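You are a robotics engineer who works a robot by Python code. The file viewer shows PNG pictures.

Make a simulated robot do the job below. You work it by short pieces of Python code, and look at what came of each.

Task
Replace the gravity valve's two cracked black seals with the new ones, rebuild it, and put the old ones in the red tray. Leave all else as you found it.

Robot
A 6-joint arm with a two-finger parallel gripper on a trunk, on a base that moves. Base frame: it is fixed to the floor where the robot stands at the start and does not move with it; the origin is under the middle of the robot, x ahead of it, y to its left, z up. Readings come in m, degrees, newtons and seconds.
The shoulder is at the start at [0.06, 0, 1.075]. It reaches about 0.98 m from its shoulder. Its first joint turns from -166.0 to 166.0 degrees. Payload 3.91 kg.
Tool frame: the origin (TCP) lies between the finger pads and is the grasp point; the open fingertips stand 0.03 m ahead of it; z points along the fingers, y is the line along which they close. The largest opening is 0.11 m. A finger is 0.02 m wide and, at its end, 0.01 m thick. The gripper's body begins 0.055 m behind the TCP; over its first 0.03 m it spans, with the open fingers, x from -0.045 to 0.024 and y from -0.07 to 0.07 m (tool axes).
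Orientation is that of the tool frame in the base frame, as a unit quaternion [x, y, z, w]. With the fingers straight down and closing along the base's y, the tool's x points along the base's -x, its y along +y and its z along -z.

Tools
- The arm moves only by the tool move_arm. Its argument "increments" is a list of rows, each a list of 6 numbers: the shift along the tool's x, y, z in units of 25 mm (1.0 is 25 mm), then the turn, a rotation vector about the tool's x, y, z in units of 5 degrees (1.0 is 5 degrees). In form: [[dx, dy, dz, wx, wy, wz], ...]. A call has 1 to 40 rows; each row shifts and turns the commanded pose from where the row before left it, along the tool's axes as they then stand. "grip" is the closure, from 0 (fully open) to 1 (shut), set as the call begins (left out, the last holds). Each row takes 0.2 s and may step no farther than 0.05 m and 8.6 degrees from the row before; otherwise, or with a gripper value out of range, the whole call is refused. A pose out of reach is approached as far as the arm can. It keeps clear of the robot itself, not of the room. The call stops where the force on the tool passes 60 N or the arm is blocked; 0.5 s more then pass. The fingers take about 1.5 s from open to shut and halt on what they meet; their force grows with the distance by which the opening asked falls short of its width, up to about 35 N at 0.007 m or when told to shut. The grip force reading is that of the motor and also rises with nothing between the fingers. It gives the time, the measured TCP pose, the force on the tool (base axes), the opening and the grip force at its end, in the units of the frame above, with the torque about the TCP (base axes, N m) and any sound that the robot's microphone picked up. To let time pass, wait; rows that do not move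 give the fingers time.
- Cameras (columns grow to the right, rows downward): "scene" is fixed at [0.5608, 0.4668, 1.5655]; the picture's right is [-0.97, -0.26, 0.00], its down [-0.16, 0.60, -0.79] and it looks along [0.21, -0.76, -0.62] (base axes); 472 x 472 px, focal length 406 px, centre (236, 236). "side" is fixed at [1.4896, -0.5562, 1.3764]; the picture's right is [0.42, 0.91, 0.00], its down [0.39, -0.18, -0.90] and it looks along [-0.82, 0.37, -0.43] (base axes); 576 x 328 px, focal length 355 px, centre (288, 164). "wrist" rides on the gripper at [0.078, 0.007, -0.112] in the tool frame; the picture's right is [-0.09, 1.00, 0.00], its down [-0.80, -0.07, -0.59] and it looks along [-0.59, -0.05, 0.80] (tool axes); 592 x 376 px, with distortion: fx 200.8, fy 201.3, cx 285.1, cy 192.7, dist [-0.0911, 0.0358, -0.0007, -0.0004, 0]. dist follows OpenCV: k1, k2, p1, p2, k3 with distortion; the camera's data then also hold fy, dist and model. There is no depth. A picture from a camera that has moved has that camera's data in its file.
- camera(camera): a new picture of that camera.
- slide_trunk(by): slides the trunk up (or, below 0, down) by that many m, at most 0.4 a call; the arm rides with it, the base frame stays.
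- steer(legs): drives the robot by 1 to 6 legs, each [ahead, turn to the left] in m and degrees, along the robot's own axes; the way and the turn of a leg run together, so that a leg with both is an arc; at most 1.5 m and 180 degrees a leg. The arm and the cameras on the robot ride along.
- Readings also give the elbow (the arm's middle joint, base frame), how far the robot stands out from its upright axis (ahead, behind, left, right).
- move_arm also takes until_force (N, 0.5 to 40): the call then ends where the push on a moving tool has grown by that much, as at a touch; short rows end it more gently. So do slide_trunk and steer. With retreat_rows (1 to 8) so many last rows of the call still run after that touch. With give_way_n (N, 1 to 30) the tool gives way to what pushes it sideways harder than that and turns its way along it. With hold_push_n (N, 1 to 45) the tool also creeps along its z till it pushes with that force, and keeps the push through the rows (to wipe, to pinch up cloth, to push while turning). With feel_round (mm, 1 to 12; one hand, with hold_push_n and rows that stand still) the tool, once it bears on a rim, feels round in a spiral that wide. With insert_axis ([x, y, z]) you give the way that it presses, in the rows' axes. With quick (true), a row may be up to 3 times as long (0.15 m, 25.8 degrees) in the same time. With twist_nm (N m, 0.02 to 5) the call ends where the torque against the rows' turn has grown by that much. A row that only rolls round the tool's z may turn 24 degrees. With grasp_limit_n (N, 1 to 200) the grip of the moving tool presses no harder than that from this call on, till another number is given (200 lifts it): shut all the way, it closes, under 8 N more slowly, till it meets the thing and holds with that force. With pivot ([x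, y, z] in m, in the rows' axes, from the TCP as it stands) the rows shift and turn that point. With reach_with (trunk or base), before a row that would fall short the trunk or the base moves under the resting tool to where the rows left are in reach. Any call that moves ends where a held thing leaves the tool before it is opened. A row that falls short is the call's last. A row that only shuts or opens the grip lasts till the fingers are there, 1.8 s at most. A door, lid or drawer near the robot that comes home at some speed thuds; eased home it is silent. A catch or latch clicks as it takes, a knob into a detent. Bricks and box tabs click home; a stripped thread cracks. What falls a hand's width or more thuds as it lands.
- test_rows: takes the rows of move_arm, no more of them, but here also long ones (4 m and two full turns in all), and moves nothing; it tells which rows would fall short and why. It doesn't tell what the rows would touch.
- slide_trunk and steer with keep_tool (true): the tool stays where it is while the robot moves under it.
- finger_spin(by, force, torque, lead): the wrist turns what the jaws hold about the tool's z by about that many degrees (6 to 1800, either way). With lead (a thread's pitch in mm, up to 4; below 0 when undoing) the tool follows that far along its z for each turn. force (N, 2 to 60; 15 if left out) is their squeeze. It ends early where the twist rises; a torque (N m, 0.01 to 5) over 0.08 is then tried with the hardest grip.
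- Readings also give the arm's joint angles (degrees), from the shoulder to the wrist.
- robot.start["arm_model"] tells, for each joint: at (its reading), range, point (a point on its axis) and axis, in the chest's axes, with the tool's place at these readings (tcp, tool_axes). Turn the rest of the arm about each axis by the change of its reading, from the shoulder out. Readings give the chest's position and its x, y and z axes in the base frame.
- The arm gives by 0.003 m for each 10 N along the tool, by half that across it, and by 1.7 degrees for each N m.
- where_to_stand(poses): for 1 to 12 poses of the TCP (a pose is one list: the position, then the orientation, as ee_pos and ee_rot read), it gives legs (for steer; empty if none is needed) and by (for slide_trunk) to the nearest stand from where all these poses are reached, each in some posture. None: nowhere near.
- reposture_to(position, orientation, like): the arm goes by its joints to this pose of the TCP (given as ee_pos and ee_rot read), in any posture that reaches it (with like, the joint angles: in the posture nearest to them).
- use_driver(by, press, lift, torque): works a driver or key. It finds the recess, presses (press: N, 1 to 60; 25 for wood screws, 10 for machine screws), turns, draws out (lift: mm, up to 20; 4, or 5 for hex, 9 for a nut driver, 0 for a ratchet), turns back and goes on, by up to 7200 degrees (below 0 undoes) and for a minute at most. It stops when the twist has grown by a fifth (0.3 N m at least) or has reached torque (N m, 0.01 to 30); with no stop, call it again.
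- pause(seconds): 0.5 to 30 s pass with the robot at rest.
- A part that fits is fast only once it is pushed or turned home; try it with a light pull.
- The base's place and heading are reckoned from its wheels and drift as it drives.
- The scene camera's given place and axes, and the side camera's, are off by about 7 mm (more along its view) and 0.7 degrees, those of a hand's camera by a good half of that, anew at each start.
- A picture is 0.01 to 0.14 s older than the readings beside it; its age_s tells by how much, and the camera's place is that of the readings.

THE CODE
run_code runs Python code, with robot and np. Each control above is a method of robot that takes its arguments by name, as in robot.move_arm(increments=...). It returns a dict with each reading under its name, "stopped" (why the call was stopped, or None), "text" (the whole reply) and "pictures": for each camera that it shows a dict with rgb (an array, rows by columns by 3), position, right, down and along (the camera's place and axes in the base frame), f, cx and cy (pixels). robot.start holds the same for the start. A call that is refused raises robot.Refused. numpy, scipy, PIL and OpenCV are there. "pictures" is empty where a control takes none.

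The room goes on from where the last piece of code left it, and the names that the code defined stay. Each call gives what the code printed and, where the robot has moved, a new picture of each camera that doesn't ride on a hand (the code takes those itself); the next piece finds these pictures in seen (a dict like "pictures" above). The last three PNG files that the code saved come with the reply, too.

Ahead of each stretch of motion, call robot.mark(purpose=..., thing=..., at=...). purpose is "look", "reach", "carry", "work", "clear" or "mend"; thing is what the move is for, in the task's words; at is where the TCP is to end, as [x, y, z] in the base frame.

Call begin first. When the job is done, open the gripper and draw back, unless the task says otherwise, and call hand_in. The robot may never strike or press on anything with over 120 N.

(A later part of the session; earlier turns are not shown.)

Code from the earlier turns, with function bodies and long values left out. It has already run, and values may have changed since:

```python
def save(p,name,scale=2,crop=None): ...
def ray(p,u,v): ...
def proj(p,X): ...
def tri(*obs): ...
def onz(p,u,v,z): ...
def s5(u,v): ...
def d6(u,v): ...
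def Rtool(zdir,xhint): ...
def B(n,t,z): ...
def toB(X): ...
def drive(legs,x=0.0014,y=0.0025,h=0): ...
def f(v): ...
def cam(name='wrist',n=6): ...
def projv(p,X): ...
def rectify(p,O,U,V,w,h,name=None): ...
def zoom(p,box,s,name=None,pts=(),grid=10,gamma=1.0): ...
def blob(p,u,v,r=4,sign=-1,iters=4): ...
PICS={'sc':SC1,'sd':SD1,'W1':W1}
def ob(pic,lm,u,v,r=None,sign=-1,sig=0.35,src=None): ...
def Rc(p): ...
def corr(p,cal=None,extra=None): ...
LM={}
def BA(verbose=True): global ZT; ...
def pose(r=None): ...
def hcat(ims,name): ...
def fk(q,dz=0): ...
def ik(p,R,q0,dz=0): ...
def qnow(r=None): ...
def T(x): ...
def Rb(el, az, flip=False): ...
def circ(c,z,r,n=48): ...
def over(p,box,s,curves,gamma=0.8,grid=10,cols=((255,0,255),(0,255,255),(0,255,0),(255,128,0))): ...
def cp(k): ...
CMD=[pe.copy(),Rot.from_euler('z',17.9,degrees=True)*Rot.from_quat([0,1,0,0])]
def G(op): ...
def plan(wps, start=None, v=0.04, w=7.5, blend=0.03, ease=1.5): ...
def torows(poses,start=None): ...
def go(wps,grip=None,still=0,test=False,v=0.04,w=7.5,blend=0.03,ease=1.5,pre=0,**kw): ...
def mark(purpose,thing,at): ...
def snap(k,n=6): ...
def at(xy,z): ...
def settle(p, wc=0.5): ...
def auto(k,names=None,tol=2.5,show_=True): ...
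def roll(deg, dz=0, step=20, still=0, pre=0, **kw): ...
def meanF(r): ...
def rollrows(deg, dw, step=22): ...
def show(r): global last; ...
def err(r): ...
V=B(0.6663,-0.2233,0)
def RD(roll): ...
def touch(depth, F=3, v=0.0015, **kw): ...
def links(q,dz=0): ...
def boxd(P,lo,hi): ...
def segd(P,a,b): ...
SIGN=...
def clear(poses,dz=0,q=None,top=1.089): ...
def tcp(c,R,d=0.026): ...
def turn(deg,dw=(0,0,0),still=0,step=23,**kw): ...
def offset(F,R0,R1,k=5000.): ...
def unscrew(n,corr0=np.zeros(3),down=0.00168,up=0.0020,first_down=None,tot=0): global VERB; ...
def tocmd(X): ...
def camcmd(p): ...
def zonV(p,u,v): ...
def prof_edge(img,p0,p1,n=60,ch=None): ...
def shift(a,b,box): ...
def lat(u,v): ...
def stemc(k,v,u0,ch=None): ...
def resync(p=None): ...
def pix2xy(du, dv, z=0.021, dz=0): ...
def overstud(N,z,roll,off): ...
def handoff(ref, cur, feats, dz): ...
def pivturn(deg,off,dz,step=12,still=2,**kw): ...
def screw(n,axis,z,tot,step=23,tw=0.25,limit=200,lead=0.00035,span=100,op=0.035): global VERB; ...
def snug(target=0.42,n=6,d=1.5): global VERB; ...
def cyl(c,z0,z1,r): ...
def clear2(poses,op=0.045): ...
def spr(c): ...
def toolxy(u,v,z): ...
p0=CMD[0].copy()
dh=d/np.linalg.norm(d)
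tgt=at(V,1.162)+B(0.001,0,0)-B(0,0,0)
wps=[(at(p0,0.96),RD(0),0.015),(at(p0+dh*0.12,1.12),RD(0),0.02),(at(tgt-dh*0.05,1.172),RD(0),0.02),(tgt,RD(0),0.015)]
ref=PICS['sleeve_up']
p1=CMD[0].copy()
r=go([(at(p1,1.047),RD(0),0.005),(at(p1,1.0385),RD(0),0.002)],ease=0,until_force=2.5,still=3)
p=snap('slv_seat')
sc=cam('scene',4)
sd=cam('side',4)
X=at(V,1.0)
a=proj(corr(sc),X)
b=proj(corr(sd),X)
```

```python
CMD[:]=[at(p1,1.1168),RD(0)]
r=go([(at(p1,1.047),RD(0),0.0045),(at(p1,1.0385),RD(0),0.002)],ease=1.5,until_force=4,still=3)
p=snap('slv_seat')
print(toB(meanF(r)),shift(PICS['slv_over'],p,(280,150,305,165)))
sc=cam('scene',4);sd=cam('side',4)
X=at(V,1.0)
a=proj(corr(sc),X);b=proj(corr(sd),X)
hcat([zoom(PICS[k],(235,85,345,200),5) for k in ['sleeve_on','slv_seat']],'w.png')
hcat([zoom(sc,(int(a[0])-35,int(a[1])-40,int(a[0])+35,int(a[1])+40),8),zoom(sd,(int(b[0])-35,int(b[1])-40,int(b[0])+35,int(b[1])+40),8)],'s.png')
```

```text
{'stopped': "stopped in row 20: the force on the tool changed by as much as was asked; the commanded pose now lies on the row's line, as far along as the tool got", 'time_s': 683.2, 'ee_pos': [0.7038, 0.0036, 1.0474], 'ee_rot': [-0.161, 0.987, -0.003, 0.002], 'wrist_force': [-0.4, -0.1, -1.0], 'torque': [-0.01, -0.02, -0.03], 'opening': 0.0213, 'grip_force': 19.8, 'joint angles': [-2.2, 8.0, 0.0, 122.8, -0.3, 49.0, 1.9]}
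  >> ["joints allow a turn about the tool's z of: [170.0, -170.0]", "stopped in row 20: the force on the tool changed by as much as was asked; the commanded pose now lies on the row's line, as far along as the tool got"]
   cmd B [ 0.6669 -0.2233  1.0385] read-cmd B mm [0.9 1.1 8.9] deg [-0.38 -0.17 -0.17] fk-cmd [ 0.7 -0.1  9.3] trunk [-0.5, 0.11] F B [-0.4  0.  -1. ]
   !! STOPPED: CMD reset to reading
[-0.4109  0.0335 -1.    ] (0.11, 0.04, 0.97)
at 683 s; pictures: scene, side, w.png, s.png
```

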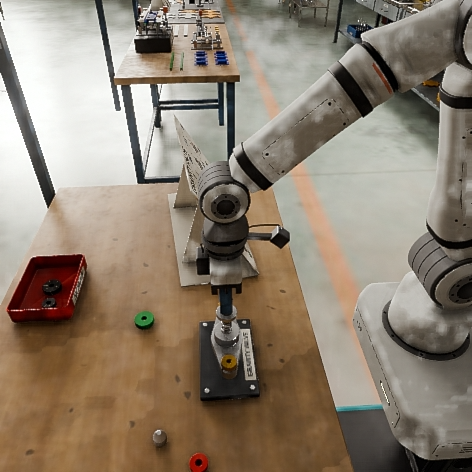

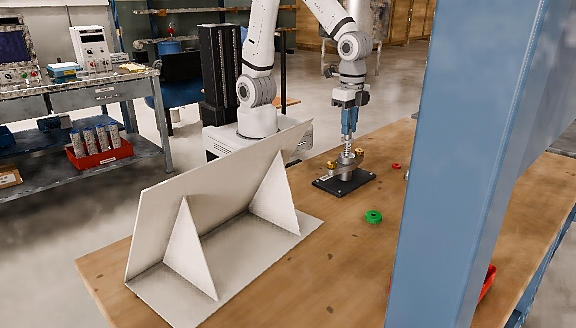

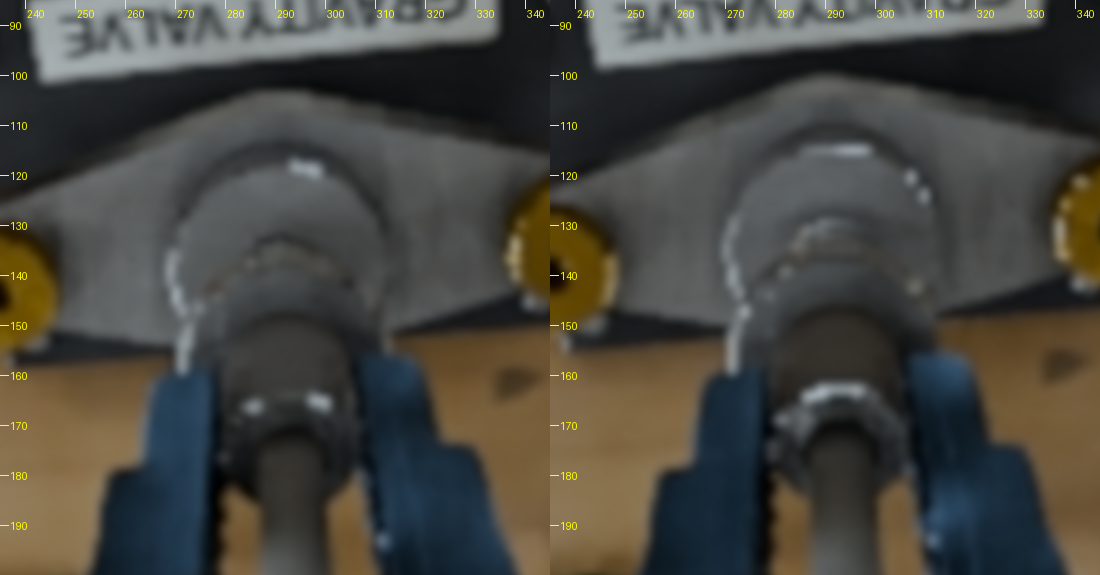

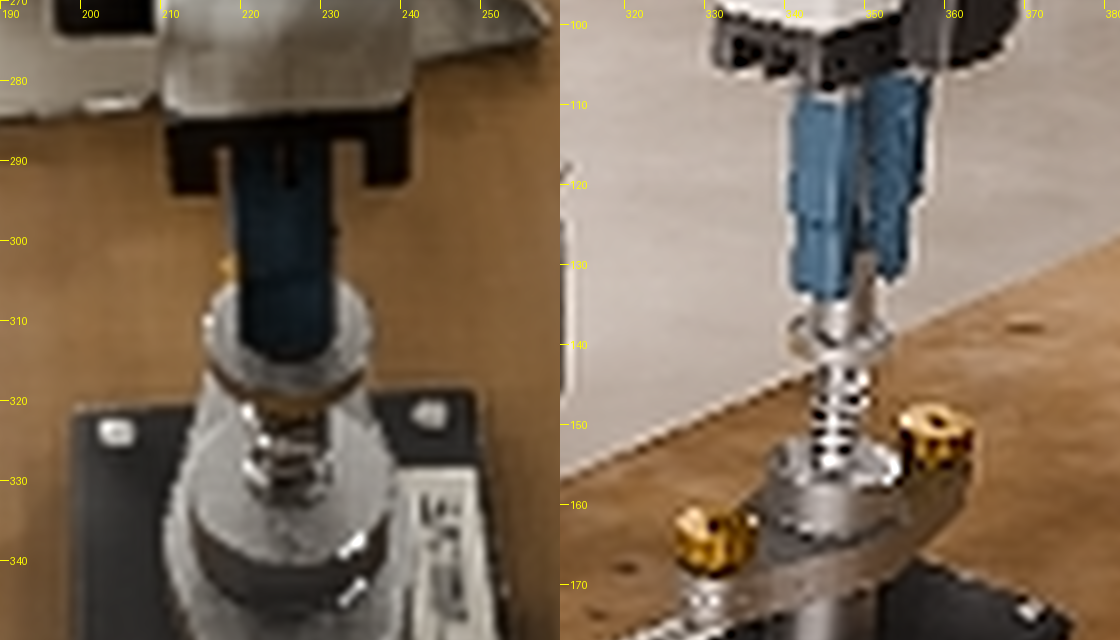

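```python
CMD[:]=[at(p1,1.0474),RD(0)]
p2=p1+B(-0.0005,0,0)-B(0,0,0)
r=go([(at(p2,1.0385),RD(0),0.0015)],ease=0,until_force=4,still=3)
p=snap('slv_seat')
print(toB(meanF(r)),shift(PICS['slv_over'],p,(280,150,305,165)))
sc=cam('scene',4);sd=cam('side',4)
hcat([zoom(PICS[k],(235,85,345,200),5) for k in ['sleeve_on','slv_seat']],'w.png')
hcat([zoom(sc,(int(a[0])-35,int(a[1])-40,int(a[0])+35,int(a[1])+40),8),zoom(sd,(int(b[0])-35,int(b[1])-40,int(b[0])+35,int(b[1])+40),8)],'s.png')
```

```text
{'stopped': "stopped in row 4: the force on the tool changed by as much as was asked; the commanded pose now lies on the row's line, as far along as the tool got", 'time_s': 684.5, 'ee_pos': [0.704, 0.0022, 1.0448], 'ee_rot': [-0.161, 0.987, -0.003, 0.002], 'wrist_force': [0.2, 0.1, -1.5], 'torque': [0.02, -0.01, 0.0], 'opening': 0.0213, 'grip_force': 19.9, 'joint angles': [-2.2, 8.2, 0.0, 123.0, -0.3, 48.7, 1.9]}
  >> ["joints allow a turn about the tool's z of: [170.0, -170.0]", "stopped in row 4: the force on the tool changed by as much as was asked; the commanded pose now lies on the row's line, as far along as the tool got"]
   cmd B [ 0.6664 -0.2233  1.0385] read-cmd B mm [ 1.1 -0.3  6.3] deg [-0.38 -0.17 -0.17] fk-cmd [ 0.7 -0.1  6.9] trunk [-0.5, 0.11] F B [ 0.2  0.  -1.5]
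   !! STOPPED: CMD reset to reading
[ 0.2215  0.0306 -1.5   ] (0.15, -0.01, 0.97)
at 684 s; pictures: scene, side, w.png, s.png
```

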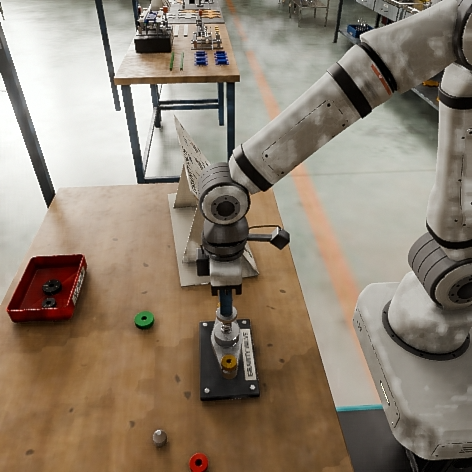

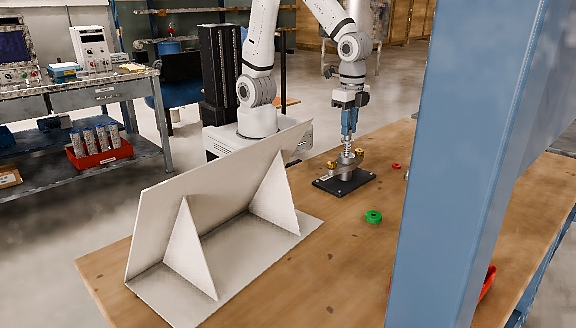

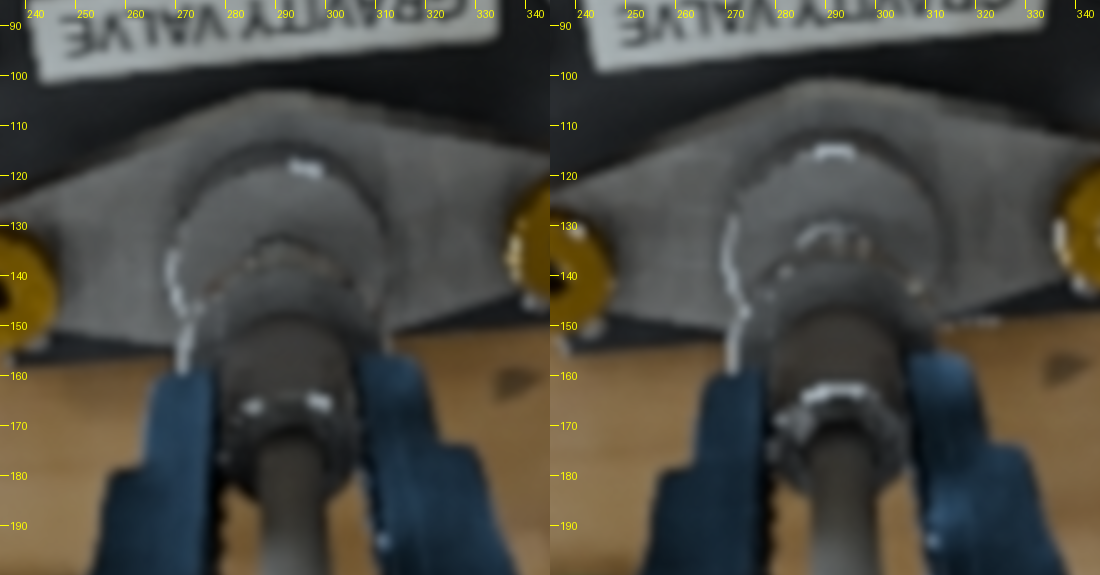

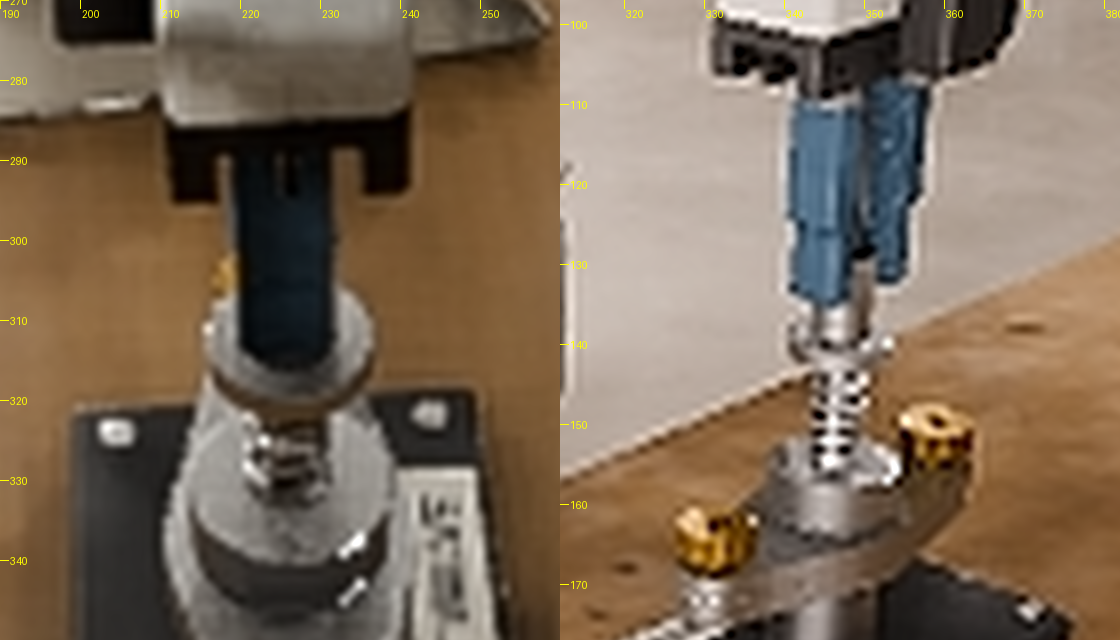

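```python
CMD[:]=[at(p2,1.0448),RD(0)]
r=go([(at(p2,1.0388),RD(0),0.0015)],ease=0,until_force=10,still=4)
p=snap('slv_seat')
print(toB(meanF(r)),shift(PICS['slv_over'],p,(280,150,305,165)))
sc=cam('scene',4);sd=cam('side',4)
hcat([zoom(PICS[k],(235,85,345,200),5) for k in ['sleeve_on','slv_seat']],'w.png')
hcat([zoom(sc,(int(a[0])-35,int(a[1])-40,int(a[0])+35,int(a[1])+40),8),zoom(sd,(int(b[0])-35,int(b[1])-40,int(b[0])+35,int(b[1])+40),8)],'s.png')
```

```text
{'stopped': None, 'time_s': 686.5, 'ee_pos': [0.704, 0.0021, 1.0382], 'ee_rot': [-0.161, 0.987, -0.003, 0.003], 'wrist_force': [2.9, 0.1, -1.2], 'torque': [0.0, -0.08, -0.01], 'opening': 0.0213, 'grip_force': 20.8, 'joint angles': [-2.2, 8.7, 0.0, 123.6, -0.4, 47.5, 1.9]}
  >> ['mean force: [3.31, 0.72, -0.91]', "joints allow a turn about the tool's z of: [170.0, -170.0]"]
   cmd B [ 0.6664 -0.2233  1.0388] read-cmd B mm [ 1.1 -0.4 -0.6] deg [-0.4  -0.28 -0.17] fk-cmd [ 0.2 -0.3 -0.1] trunk [-0.5, 0.11] F B [ 2.8 -0.8 -1.2]
[ 3.3661 -0.3792 -0.91  ] (0.13, 0.02, 0.98)
at 686 s; pictures: scene, side, w.png, s.png
```

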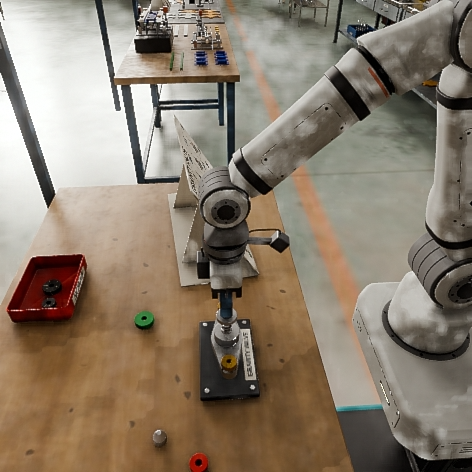

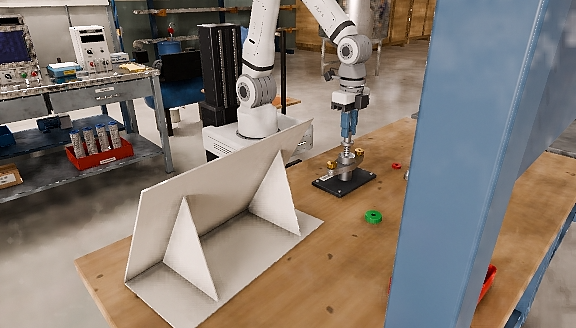

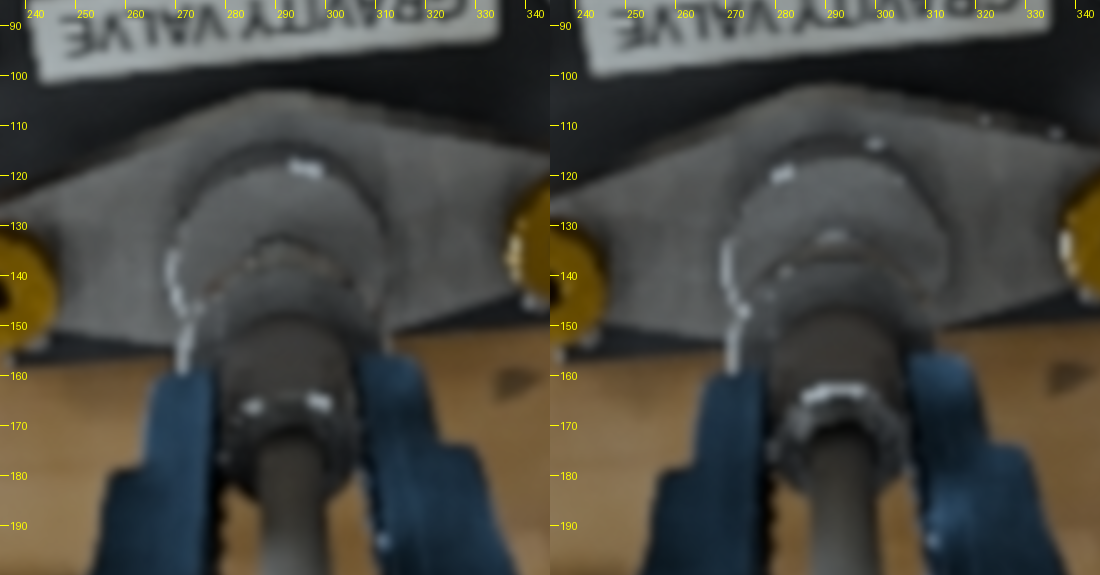

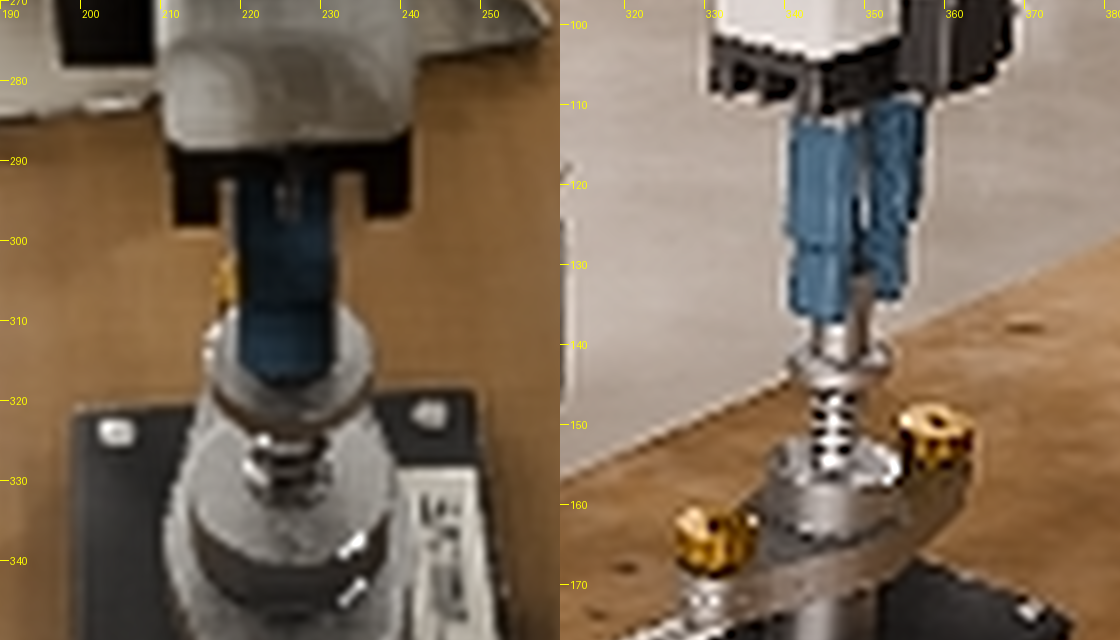

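```python
Pred=B(0.723,-0.0248,0)
p0=CMD[0].copy()
wps=[(at(p0,1.15),RD(0),0.025),(B(0.70,-0.11,1.09),RD(0),0.035),(at(Pred,0.97),RD(0),0.035),(at(Pred,0.92),RD(0),0.02)]
ps=plan(wps,blend=0.025);clear(ps)
def fingerclear(ps,op,top=1.09):
    stem=np.array([at(V,z) for z in np.linspace(0.92,top,35)]);m=9
    for p,R in ps:
        P=R.inv().apply(stem-p)
        m=min(m,boxd(P,[-0.01,op/2,-0.055],[0.01,op/2+0.02,0.03]),boxd(P,[-0.01,-op/2-0.02,-0.055],[0.01,-op/2,0.03]))
    return round((m-0.005)*1000,1)
dense=plan(wps,v=0.005,blend=0.025) 
print(fingerclear(plan([(w[0],w[1],0.004) for w in wps],blend=0.025),0.044))
mark('clear','sleeve',at(p0,1.13))
go([],grip=G(0.044),still=2)
p=snap('slv_rel',4)
mark('reach','red ring',at(Pred,0.8907))
r=go(wps,blend=0.025,still=1)
p=snap('red_pre')
sd=cam('side',4)
im1=over(corr(p),(230,100,360,220),5,[circ(Pred,0.8684,0.0145),circ(Pred,0.8684,0.006)])
hcat([im1,zoom(sd,(310,95,380,175),7.5)],'w.png')
```

```text
n 16 stem mm {'upper': 255, 'fore': 101, 'wrist': 53, 'body': 8, 'box': 25, 'cam': 60} sign 143 body ikerr 0 qmin [-25.   2. 109.  -0.  38.   1.] qmax [ -2.  32. 123.  -0.  64.  25.] dq [4. 4. 3. 0. 4. 4.]
2.7
{'stopped': None, 'time_s': 687.5, 'ee_pos': [0.7023, 0.002, 1.0396], 'ee_rot': [-0.161, 0.987, -0.003, 0.003], 'wrist_force': [0.5, 0.0, -0.6], 'torque': [0.0, 0.0, 0.01], 'opening': 0.0438, 'grip_force': 0.1, 'joint angles': [-2.2, 8.6, 0.0, 123.6, -0.4, 47.6, 1.9]}
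  >> ['mean force: [0.77, 0.08, -0.25]', "joints allow a turn about the tool's z of: [170.0, -170.0]"]
   cmd B [ 0.6664 -0.2233  1.0388] read-cmd B mm [-0.5  0.   0.8] deg [-0.4  -0.28 -0.17] fk-cmd [-0.1 -0.4  0.6] trunk [-0.5, 0.11] F B [ 0.5 -0.2 -0.6]
{'stopped': None, 'time_s': 691.0, 'ee_pos': [0.694, 0.2079, 0.9197], 'ee_rot': [-0.161, 0.987, -0.001, -0.001], 'wrist_force': [0.8, 0.8, 0.3], 'torque': [-0.01, 0.0, 0.01], 'opening': 0.0438, 'grip_force': 0.2, 'joint angles': [-25.3, 31.9, 0.0, 110.4, -0.1, 37.7, 24.7]}
  >> ["joints allow a turn about the tool's z of: [140.0, -190.0]"]
   cmd B [ 0.723  -0.0248  0.92  ] read-cmd B mm [ 1.  -0.8 -0.3] deg [-0.09  0.13 -0.17] fk-cmd [ 0.4 -0.4  0.2] trunk [-0.5, 0.11] F B [1.  0.5 0.3]
at 691 s; pictures: scene, side, w.png
```

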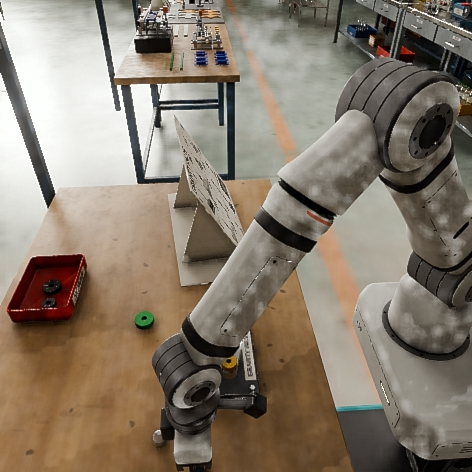

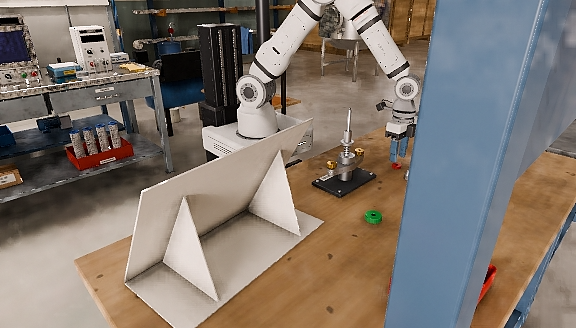

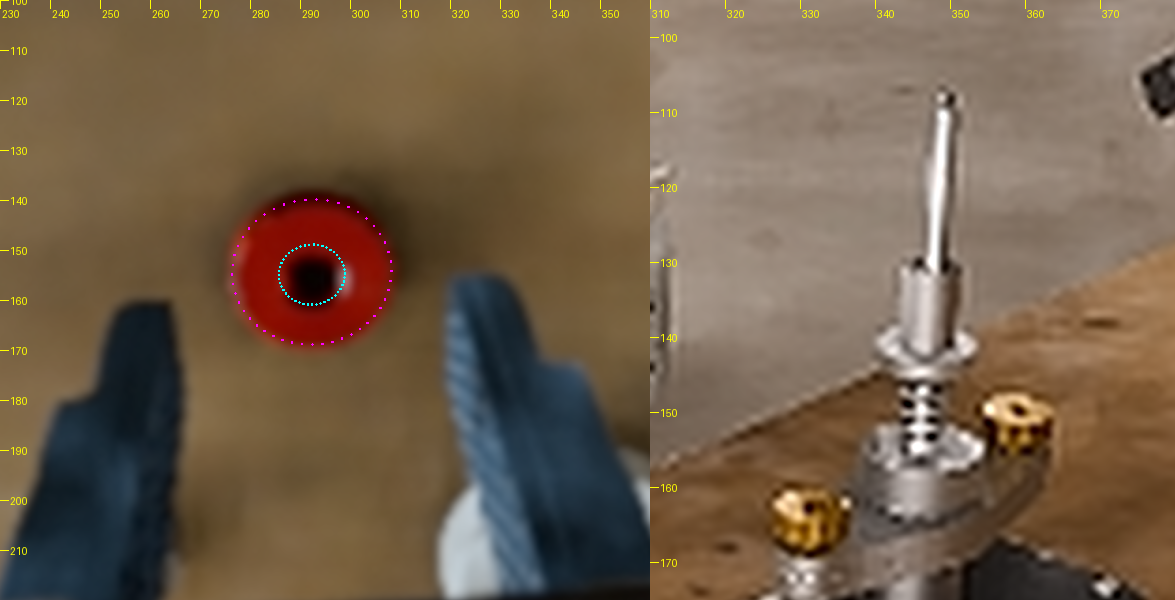

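```python
h=blob(p,292.3,155.5,r=6);h0=blob(PICS['red_bench'],292.5,172,r=6)
print(h,h0,toolxy(h[0],h[1],0.92-0.8684),toolxy(h0[0],h0[1],0.8907-0.8684))
r=go([(at(Pred,0.8908),RD(0))],v=0.007,ease=1,still=1)
r=go([],grip=1.0,still=2,grasp_limit_n=14)
p=snap('red_g')
print(shift(PICS['red_bench'],p,(278,152,308,190)),blob(p,292.5,172,r=6))
hcat([zoom(PICS[k],(250,130,335,210),4.5) for k in ['red_bench','red_up','red_g']],'w.png')
```

```text
(292.31635159947245, 156.22163748739302, 38.666666666666664) (292.1926752202222, 172.85339908081198, 19.22222222222222) [0.1267 0.4754] [-0.0005 -0.39  ]
{'stopped': None, 'time_s': 692.6, 'ee_pos': [0.6923, 0.2083, 0.89], 'ee_rot': [-0.161, 0.987, -0.001, 0.0], 'wrist_force': [-0.2, -0.6, 0.4], 'torque': [0.0, 0.06, 0.02], 'opening': 0.0438, 'grip_force': 0.1, 'joint angles': [-25.3, 35.0, 0.0, 110.9, -0.1, 34.1, 24.8]}
  >> ["joints allow a turn about the tool's z of: [140.0, -190.0]"]
   cmd B [ 0.723  -0.0248  0.8908] read-cmd B mm [-0.5  0.1 -0.8] deg [-0.11  0.02 -0.17] fk-cmd [-0.  -0.6  0.2] trunk [-0.5, 0.11] F B [-0.4 -0.5  0.4]
{'stopped': None, 'time_s': 694.1, 'ee_pos': [0.6928, 0.2087, 0.89], 'ee_rot': [-0.162, 0.987, -0.001, -0.001], 'wrist_force': [0.0, 0.7, -0.2], 'torque': [0.04, -0.05, 0.02], 'opening': 0.0294, 'grip_force': 11.9, 'joint angles': [-25.3, 35.0, 0.0, 110.8, -0.1, 34.2, 24.8]}
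  >> ['mean force: [0.02, -0.12, 0.31]', "joints allow a turn about the tool's z of: [140.0, -190.0]"]
   cmd B [ 0.723  -0.0248  0.8908] read-cmd B mm [ 0.1  0.4 -0.8] deg [-0.09  0.13 -0.06] fk-cmd [ 0.4 -0.4  0.5] trunk [-0.5, 0.11] F B [ 0.2  0.7 -0.2]
(0.03, -0.21, 0.9) (292.38895366218236, 172.5603811659193, 23.77777777777778)
at 694 s; pictures: scene, side, w.png
```

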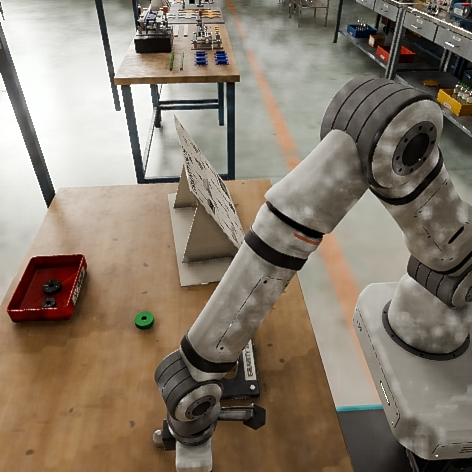

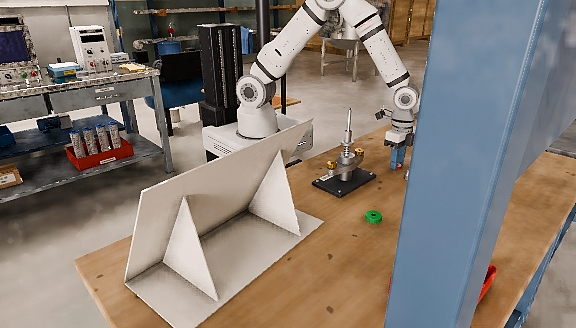

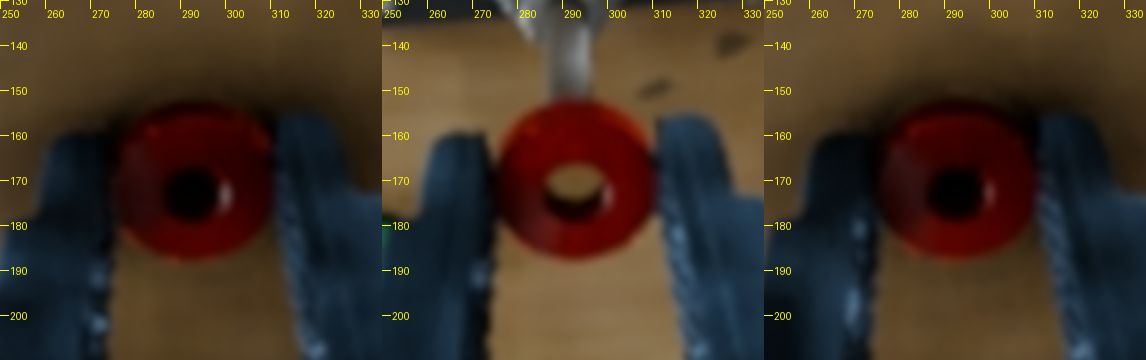

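```python
def carry(tgt,R=None,top=0.014,v=0.022,mid=0.09):
    R=R or CMD[1];p0=CMD[0].copy();d=tgt-p0;d[2]=0;L=np.linalg.norm(d);dh=d/L
    return [(at(p0,p0[2]+0.05),CMD[1],0.015),(at(p0+dh*max(0.02,L-0.14),tgt[2]-0.02),R,v),(at(tgt-dh*0.05,tgt[2]+top),R,v),(tgt,R,0.015)]
def heldclear(wps,rad,drop,**kw):
    ps=plan([(w[0],w[1],0.004) for w in wps],**kw);m=9
    for p,R in ps:
        dx=max(0,np.linalg.norm((p-at(V,0))[:2])-rad-0.005);dz=max(0,p[2]-drop-1.09);m=min(m,np.hypot(dx,dz))
    return round(m*1000,1),fingerclear(ps,2*rad)
wps=carry(at(V,1.135))
hc=heldclear(wps,0.015,0.0315,blend=0.04);print(hc)
clear(plan(wps,blend=0.04,ease=2.5))
assert min(hc)>9
mark('carry','red ring',at(V,1.0535))
r=go(wps,blend=0.04,ease=2.5,still=2)
p=snap('red_over')
ref=PICS['red_up']
print('part',shift(ref,p,(278,152,308,166)),shift(ref,p,(278,176,308,190)))
print('nuts',shift(ref,p,(234,106,260,132)),shift(ref,p,(321,98,347,124)),'boss',shift(ref,p,(272,98,308,130)),'stem',shift(ref,p,(280,125,302,150)))
hcat([zoom(PICS[k],(235,85,345,200),5) for k in ['red_up','red_over']],'w.png')
```

```text
(np.float64(13.5), np.float64(13.7))
  n 22 stem mm {'upper': 244, 'fore': 130, 'wrist': 140, 'body': 84, 'box': 102, 'cam': 135} sign 159 body ikerr 0 qmin [-25.   2. 108.  -0.  35.   1.] qmax [ -2.  35. 115.  -0.  65.  25.] dq [3. 3. 1. 0. 3. 3.]
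{'stopped': None, 'time_s': 699.0, 'ee_pos': [0.7036, 0.0024, 1.1359], 'ee_rot': [-0.162, 0.987, -0.001, -0.001], 'wrist_force': [0.5, 0.4, 0.2], 'torque': [-0.02, 0.03, 0.0], 'opening': 0.0294, 'grip_force': 12.4, 'joint angles': [-2.2, 1.8, 0.0, 114.9, 0.0, 63.2, 1.6]}
  >> ['mean force: [0.13, -0.13, -0.36]', "joints allow a turn about the tool's z of: [170.0, -170.0]"]
   cmd B [ 0.6663 -0.2233  1.135 ] read-cmd B mm [ 0.9 -0.   0.9] deg [-0.09  0.13 -0.06] fk-cmd [0.9 0.7 1.2] trunk [-0.5, 0.11] F B [0.6 0.2 0.2]
part (0.85, -1.27, 0.6) (-0.0, -0.1, 0.98)
nuts (-0.4, -0.57, 0.94) (-0.32, -1.43, 0.86) boss (-0.26, -1.19, 0.88) stem (-0.41, -1.11, 0.53)
at 699 s; pictures: scene, side, w.png
```

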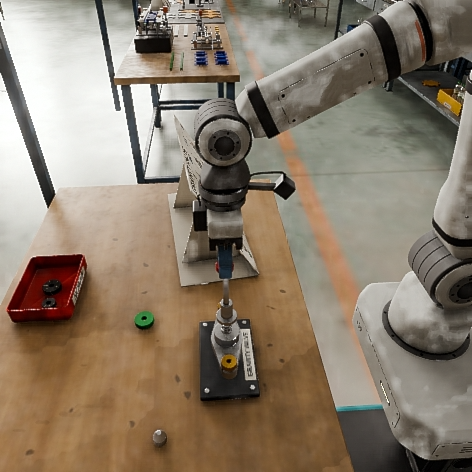

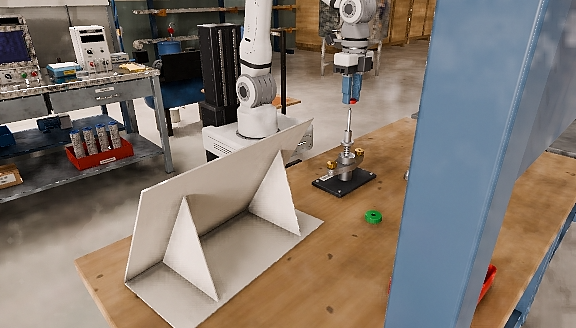

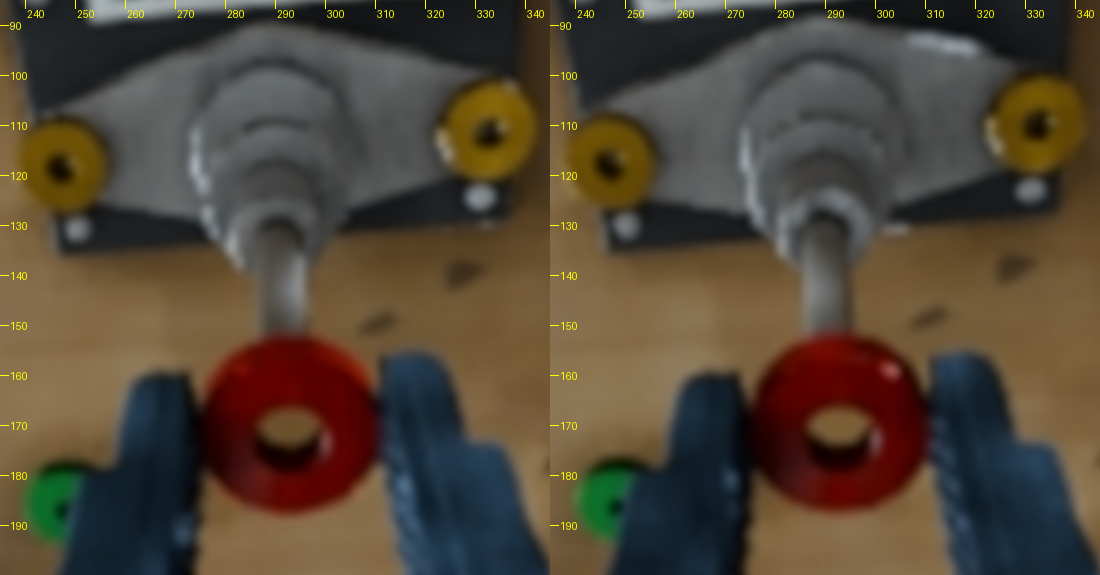

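```python
def dB(n,t,z=0): return B(n,t,z)-B(0,0,0)
p1=CMD[0]+dB(-0.001,-0.0004)
r=go([(at(p1,1.127),RD(0),0.004),(at(p1,1.098),RD(0),0.0025)],ease=0,until_force=4,still=3)
p=snap('red_in')
print(toB(meanF(r)),shift(PICS['red_over'],p,(278,176,308,190)))
hcat([zoom(PICS[k],(250,130,335,210),6) for k in ['red_on','red_in']],'w.png')
```

```text
{'stopped': None, 'time_s': 702.6, 'ee_pos': [0.7023, 0.0028, 1.1002], 'ee_rot': [-0.162, 0.987, -0.001, -0.001], 'wrist_force': [-0.4, 0.5, -0.4], 'torque': [0.01, 0.02, 0.01], 'opening': 0.0294, 'grip_force': 12.2, 'joint angles': [-2.2, 3.8, 0.0, 118.7, 0.0, 57.4, 1.6]}
  >> ['mean force: [-0.07, 0.23, -0.16]', "joints allow a turn about the tool's z of: [170.0, -170.0]"]
   cmd B [ 0.6653 -0.2237  1.098 ] read-cmd B mm [0.8 1.2 2.2] deg [-0.09  0.13 -0.06] fk-cmd [0.6 1.1 1.8] trunk [-0.5, 0.11] F B [-0.2  0.6 -0.4]
[ 0.0074  0.2403 -0.16  ] (1.37, -0.21, 0.28)
at 703 s; pictures: scene, side, w.png
```

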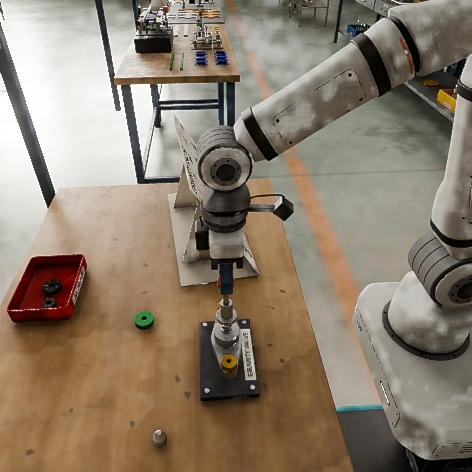

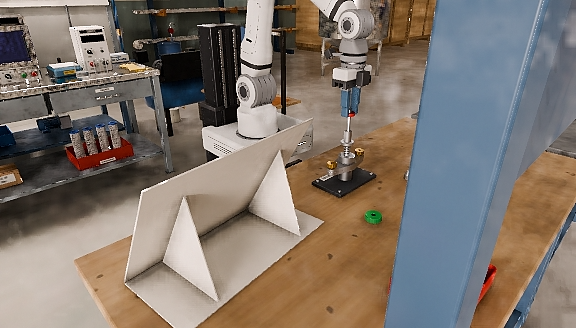

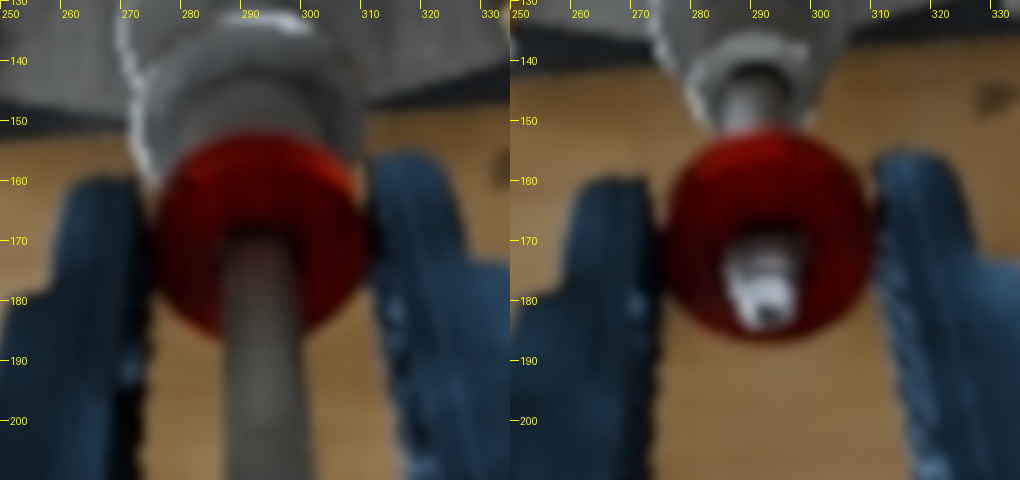

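```python
p1=CMD[0]+dB(0.0,-0.0003)
r=go([(at(p1,1.060),RD(0),0.005),(at(p1,1.0520),RD(0),0.0015)],ease=1,until_force=5,still=3)
p=snap('red_seat')
print(toB(meanF(r)))
sd=cam('side',4)
hcat([zoom(PICS[k],(250,130,335,210),5) for k in ['red_on','red_seat']]+[zoom(sd,(320,100,375,170),6)],'w.png')
```

```text
{'stopped': None, 'time_s': 706.4, 'ee_pos': [0.7031, 0.0022, 1.0537], 'ee_rot': [-0.162, 0.987, -0.001, 0.0], 'wrist_force': [-0.7, -0.2, 0.7], 'torque': [0.02, 0.0, 0.01], 'opening': 0.0294, 'grip_force': 12.5, 'joint angles': [-2.0, 7.3, 0.0, 122.6, 0.0, 50.1, 1.4]}
  >> ['mean force: [0.0, 0.16, 1.22]', "joints allow a turn about the tool's z of: [170.0, -170.0]"]
   cmd B [ 0.6653 -0.224   1.052 ] read-cmd B mm [1.4 0.7 1.7] deg [-0.11  0.02 -0.06] fk-cmd [ 0.1 -0.   1.8] trunk [-0.5, 0.11] F B [-0.7  0.   0.7]
[0.0513 0.1516 1.22  ]
at 706 s; pictures: scene, side, w.png
```

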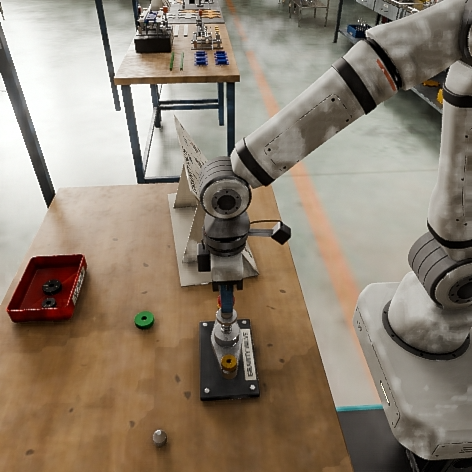

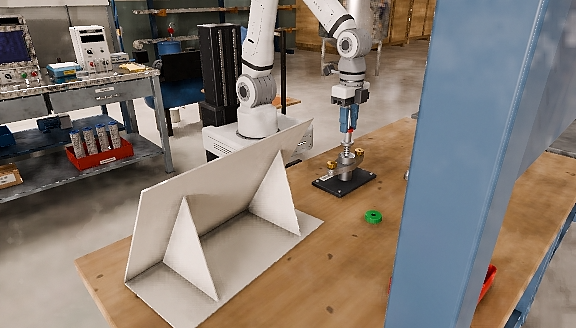

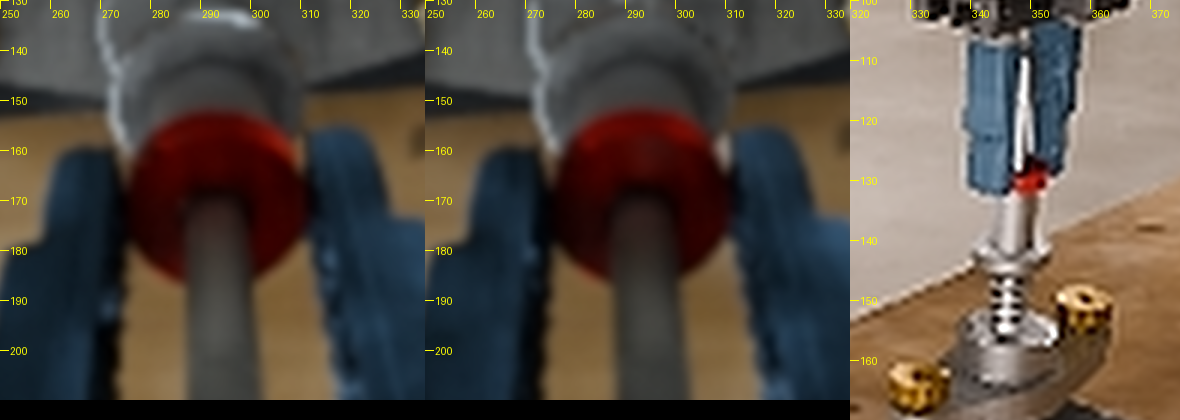

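```python
Pg=at(LM['green'],0)
p0=CMD[0].copy()
wps=[(at(p0,1.135),RD(0),0.025),(B(0.76,-0.27,1.125),RD(0),0.03),(at(Pg,1.02),RD(0),0.035),(at(Pg,0.925),RD(0),0.02)]
ps=plan(wps,blend=0.03);clear(ps);clear([(at(Pg,0.891),RD(0))])
print(fingerclear(plan([(w[0],w[1],0.004) for w in wps],blend=0.03),0.058))
go(wps,test=True)
print(toB(SIGN.min(0)),toB(SIGN.max(0)),len(SIGN))
sc=cam('scene',6);sd=cam('side',6)
a=proj(corr(sc),LM['green']);b=proj(corr(sd),LM['green'])
hcat([over(corr(sc),(int(a[0])-20,int(a[1])-20,int(a[0])+20,int(a[1])+20),12,[circ(Pg,0.8715,0.0207),circ(Pg,0.8594,0.0207)]),over(corr(sd),(int(b[0])-20,int(b[1])-20,int(b[0])+20,int(b[1])+20),12,[circ(Pg,0.8715,0.0207),circ(Pg,0.8594,0.0207)])],'s.png')
hcat([zoom(PICS[k],(245,125,340,210),5) for k in ['seal_on','seal_up']],'w.png')
```

```text
n 17 stem mm {'upper': 208, 'fore': 113, 'wrist': 66, 'body': 21, 'box': 33, 'cam': 73} sign 75 cam ikerr 0 qmin [ -2.   3.  91.  -0.  46. -10.] qmax [  9.  40. 122.  -0.  64.   1.] dq [2. 4. 5. 0. 4. 2.]
  n 1 stem mm {'upper': 193, 'fore': 102, 'wrist': 157, 'body': 147, 'box': 209, 'cam': 89} sign 78 fore ikerr 0 qmin [  9.  43.  94.  -0.  43. -10.] qmax [  9.  43.  94.  -0.  43. -10.] dq 
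19.0
17 every row is in reach
[ 0.4754 -0.7477  0.8598] [ 0.8934 -0.4912  1.1214] 50
at 706 s; pictures: scene, side, s.png, w.png
```

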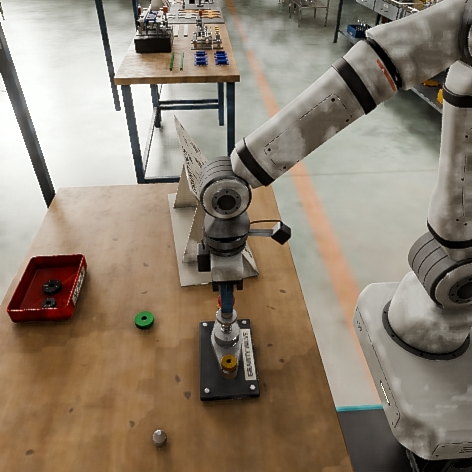

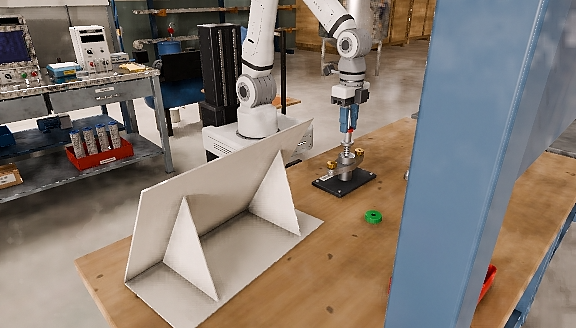

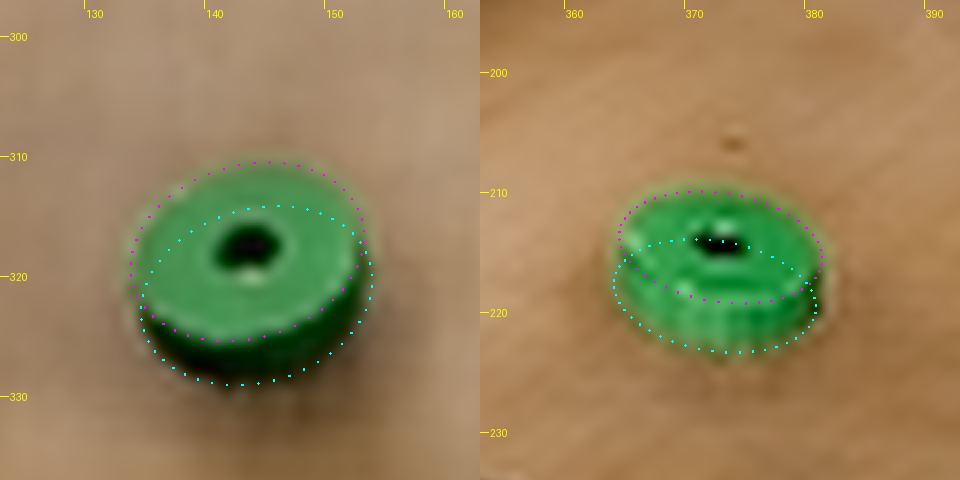

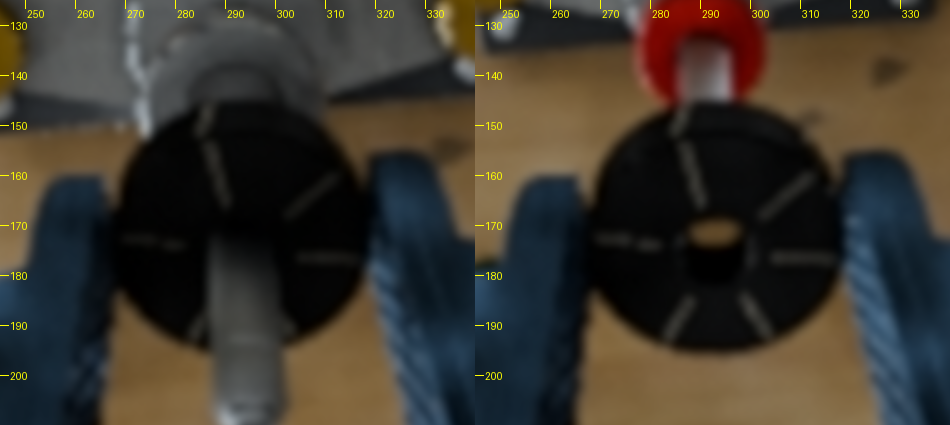

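```python
mark('clear','red ring',at(p0,1.13))
go([],grip=G(0.058),still=2)
mark('reach','new green seal',at(Pg,0.891))
r=go(wps,blend=0.03,still=1)
p=snap('gr_pre')
sd=cam('side',4)
im1=over(corr(p),(230,100,360,220),5,[circ(Pg,0.8715,0.0207),circ(Pg,0.8715,0.006)])
hcat([im1,zoom(sd,(310,95,380,175),7.5)],'w.png')
u,v=proj(corr(p),at(Pg,0.8715));h=blob(p,u,v,r=6);print(u,v,h,toolxy(h[0],h[1],0.925-0.8715))
```

```text
{'stopped': None, 'time_s': 707.6, 'ee_pos': [0.7032, 0.0023, 1.0535], 'ee_rot': [-0.162, 0.987, -0.001, 0.0], 'wrist_force': [-0.6, 0.0, -0.2], 'torque': [0.01, 0.01, -0.03], 'opening': 0.0583, 'grip_force': 0.1, 'joint angles': [-2.0, 7.3, 0.0, 122.6, 0.0, 50.0, 1.4]}
  >> ['mean force: [-0.13, -0.18, 0.29]', "joints allow a turn about the tool's z of: [170.0, -170.0]"]
   cmd B [ 0.6653 -0.224   1.052 ] read-cmd B mm [1.5 0.7 1.5] deg [-0.11  0.02 -0.06] fk-cmd [0.4 0.  1.7] trunk [-0.5, 0.11] F B [-0.6  0.2 -0.2]
{'stopped': None, 'time_s': 711.5, 'ee_pos': [0.9001, -0.0424, 0.9243], 'ee_rot': [-0.162, 0.987, -0.001, -0.001], 'wrist_force': [-0.5, -0.4, -0.2], 'torque': [0.0, 0.0, 0.01], 'opening': 0.0583, 'grip_force': 0.1, 'joint angles': [8.8, 39.8, 0.0, 93.8, 0.0, 46.4, -9.4]}
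  >> ["joints allow a turn about the tool's z of: [180.0, -160.0]"]
   cmd B [ 0.8399 -0.3294  0.925 ] read-cmd B mm [-0.9  0.6 -0.7] deg [-0.09  0.13 -0.06] fk-cmd [0.3 0.8 0.5] trunk [-0.5, 0.11] F B [-0.6 -0.2 -0.2]
290.99985374750196 155.25314246274144 (291.44584069577985, 155.84178809922665, 47.333333333333336) [-0.3549 -0.3171]
at 712 s; pictures: scene, side, w.png
```

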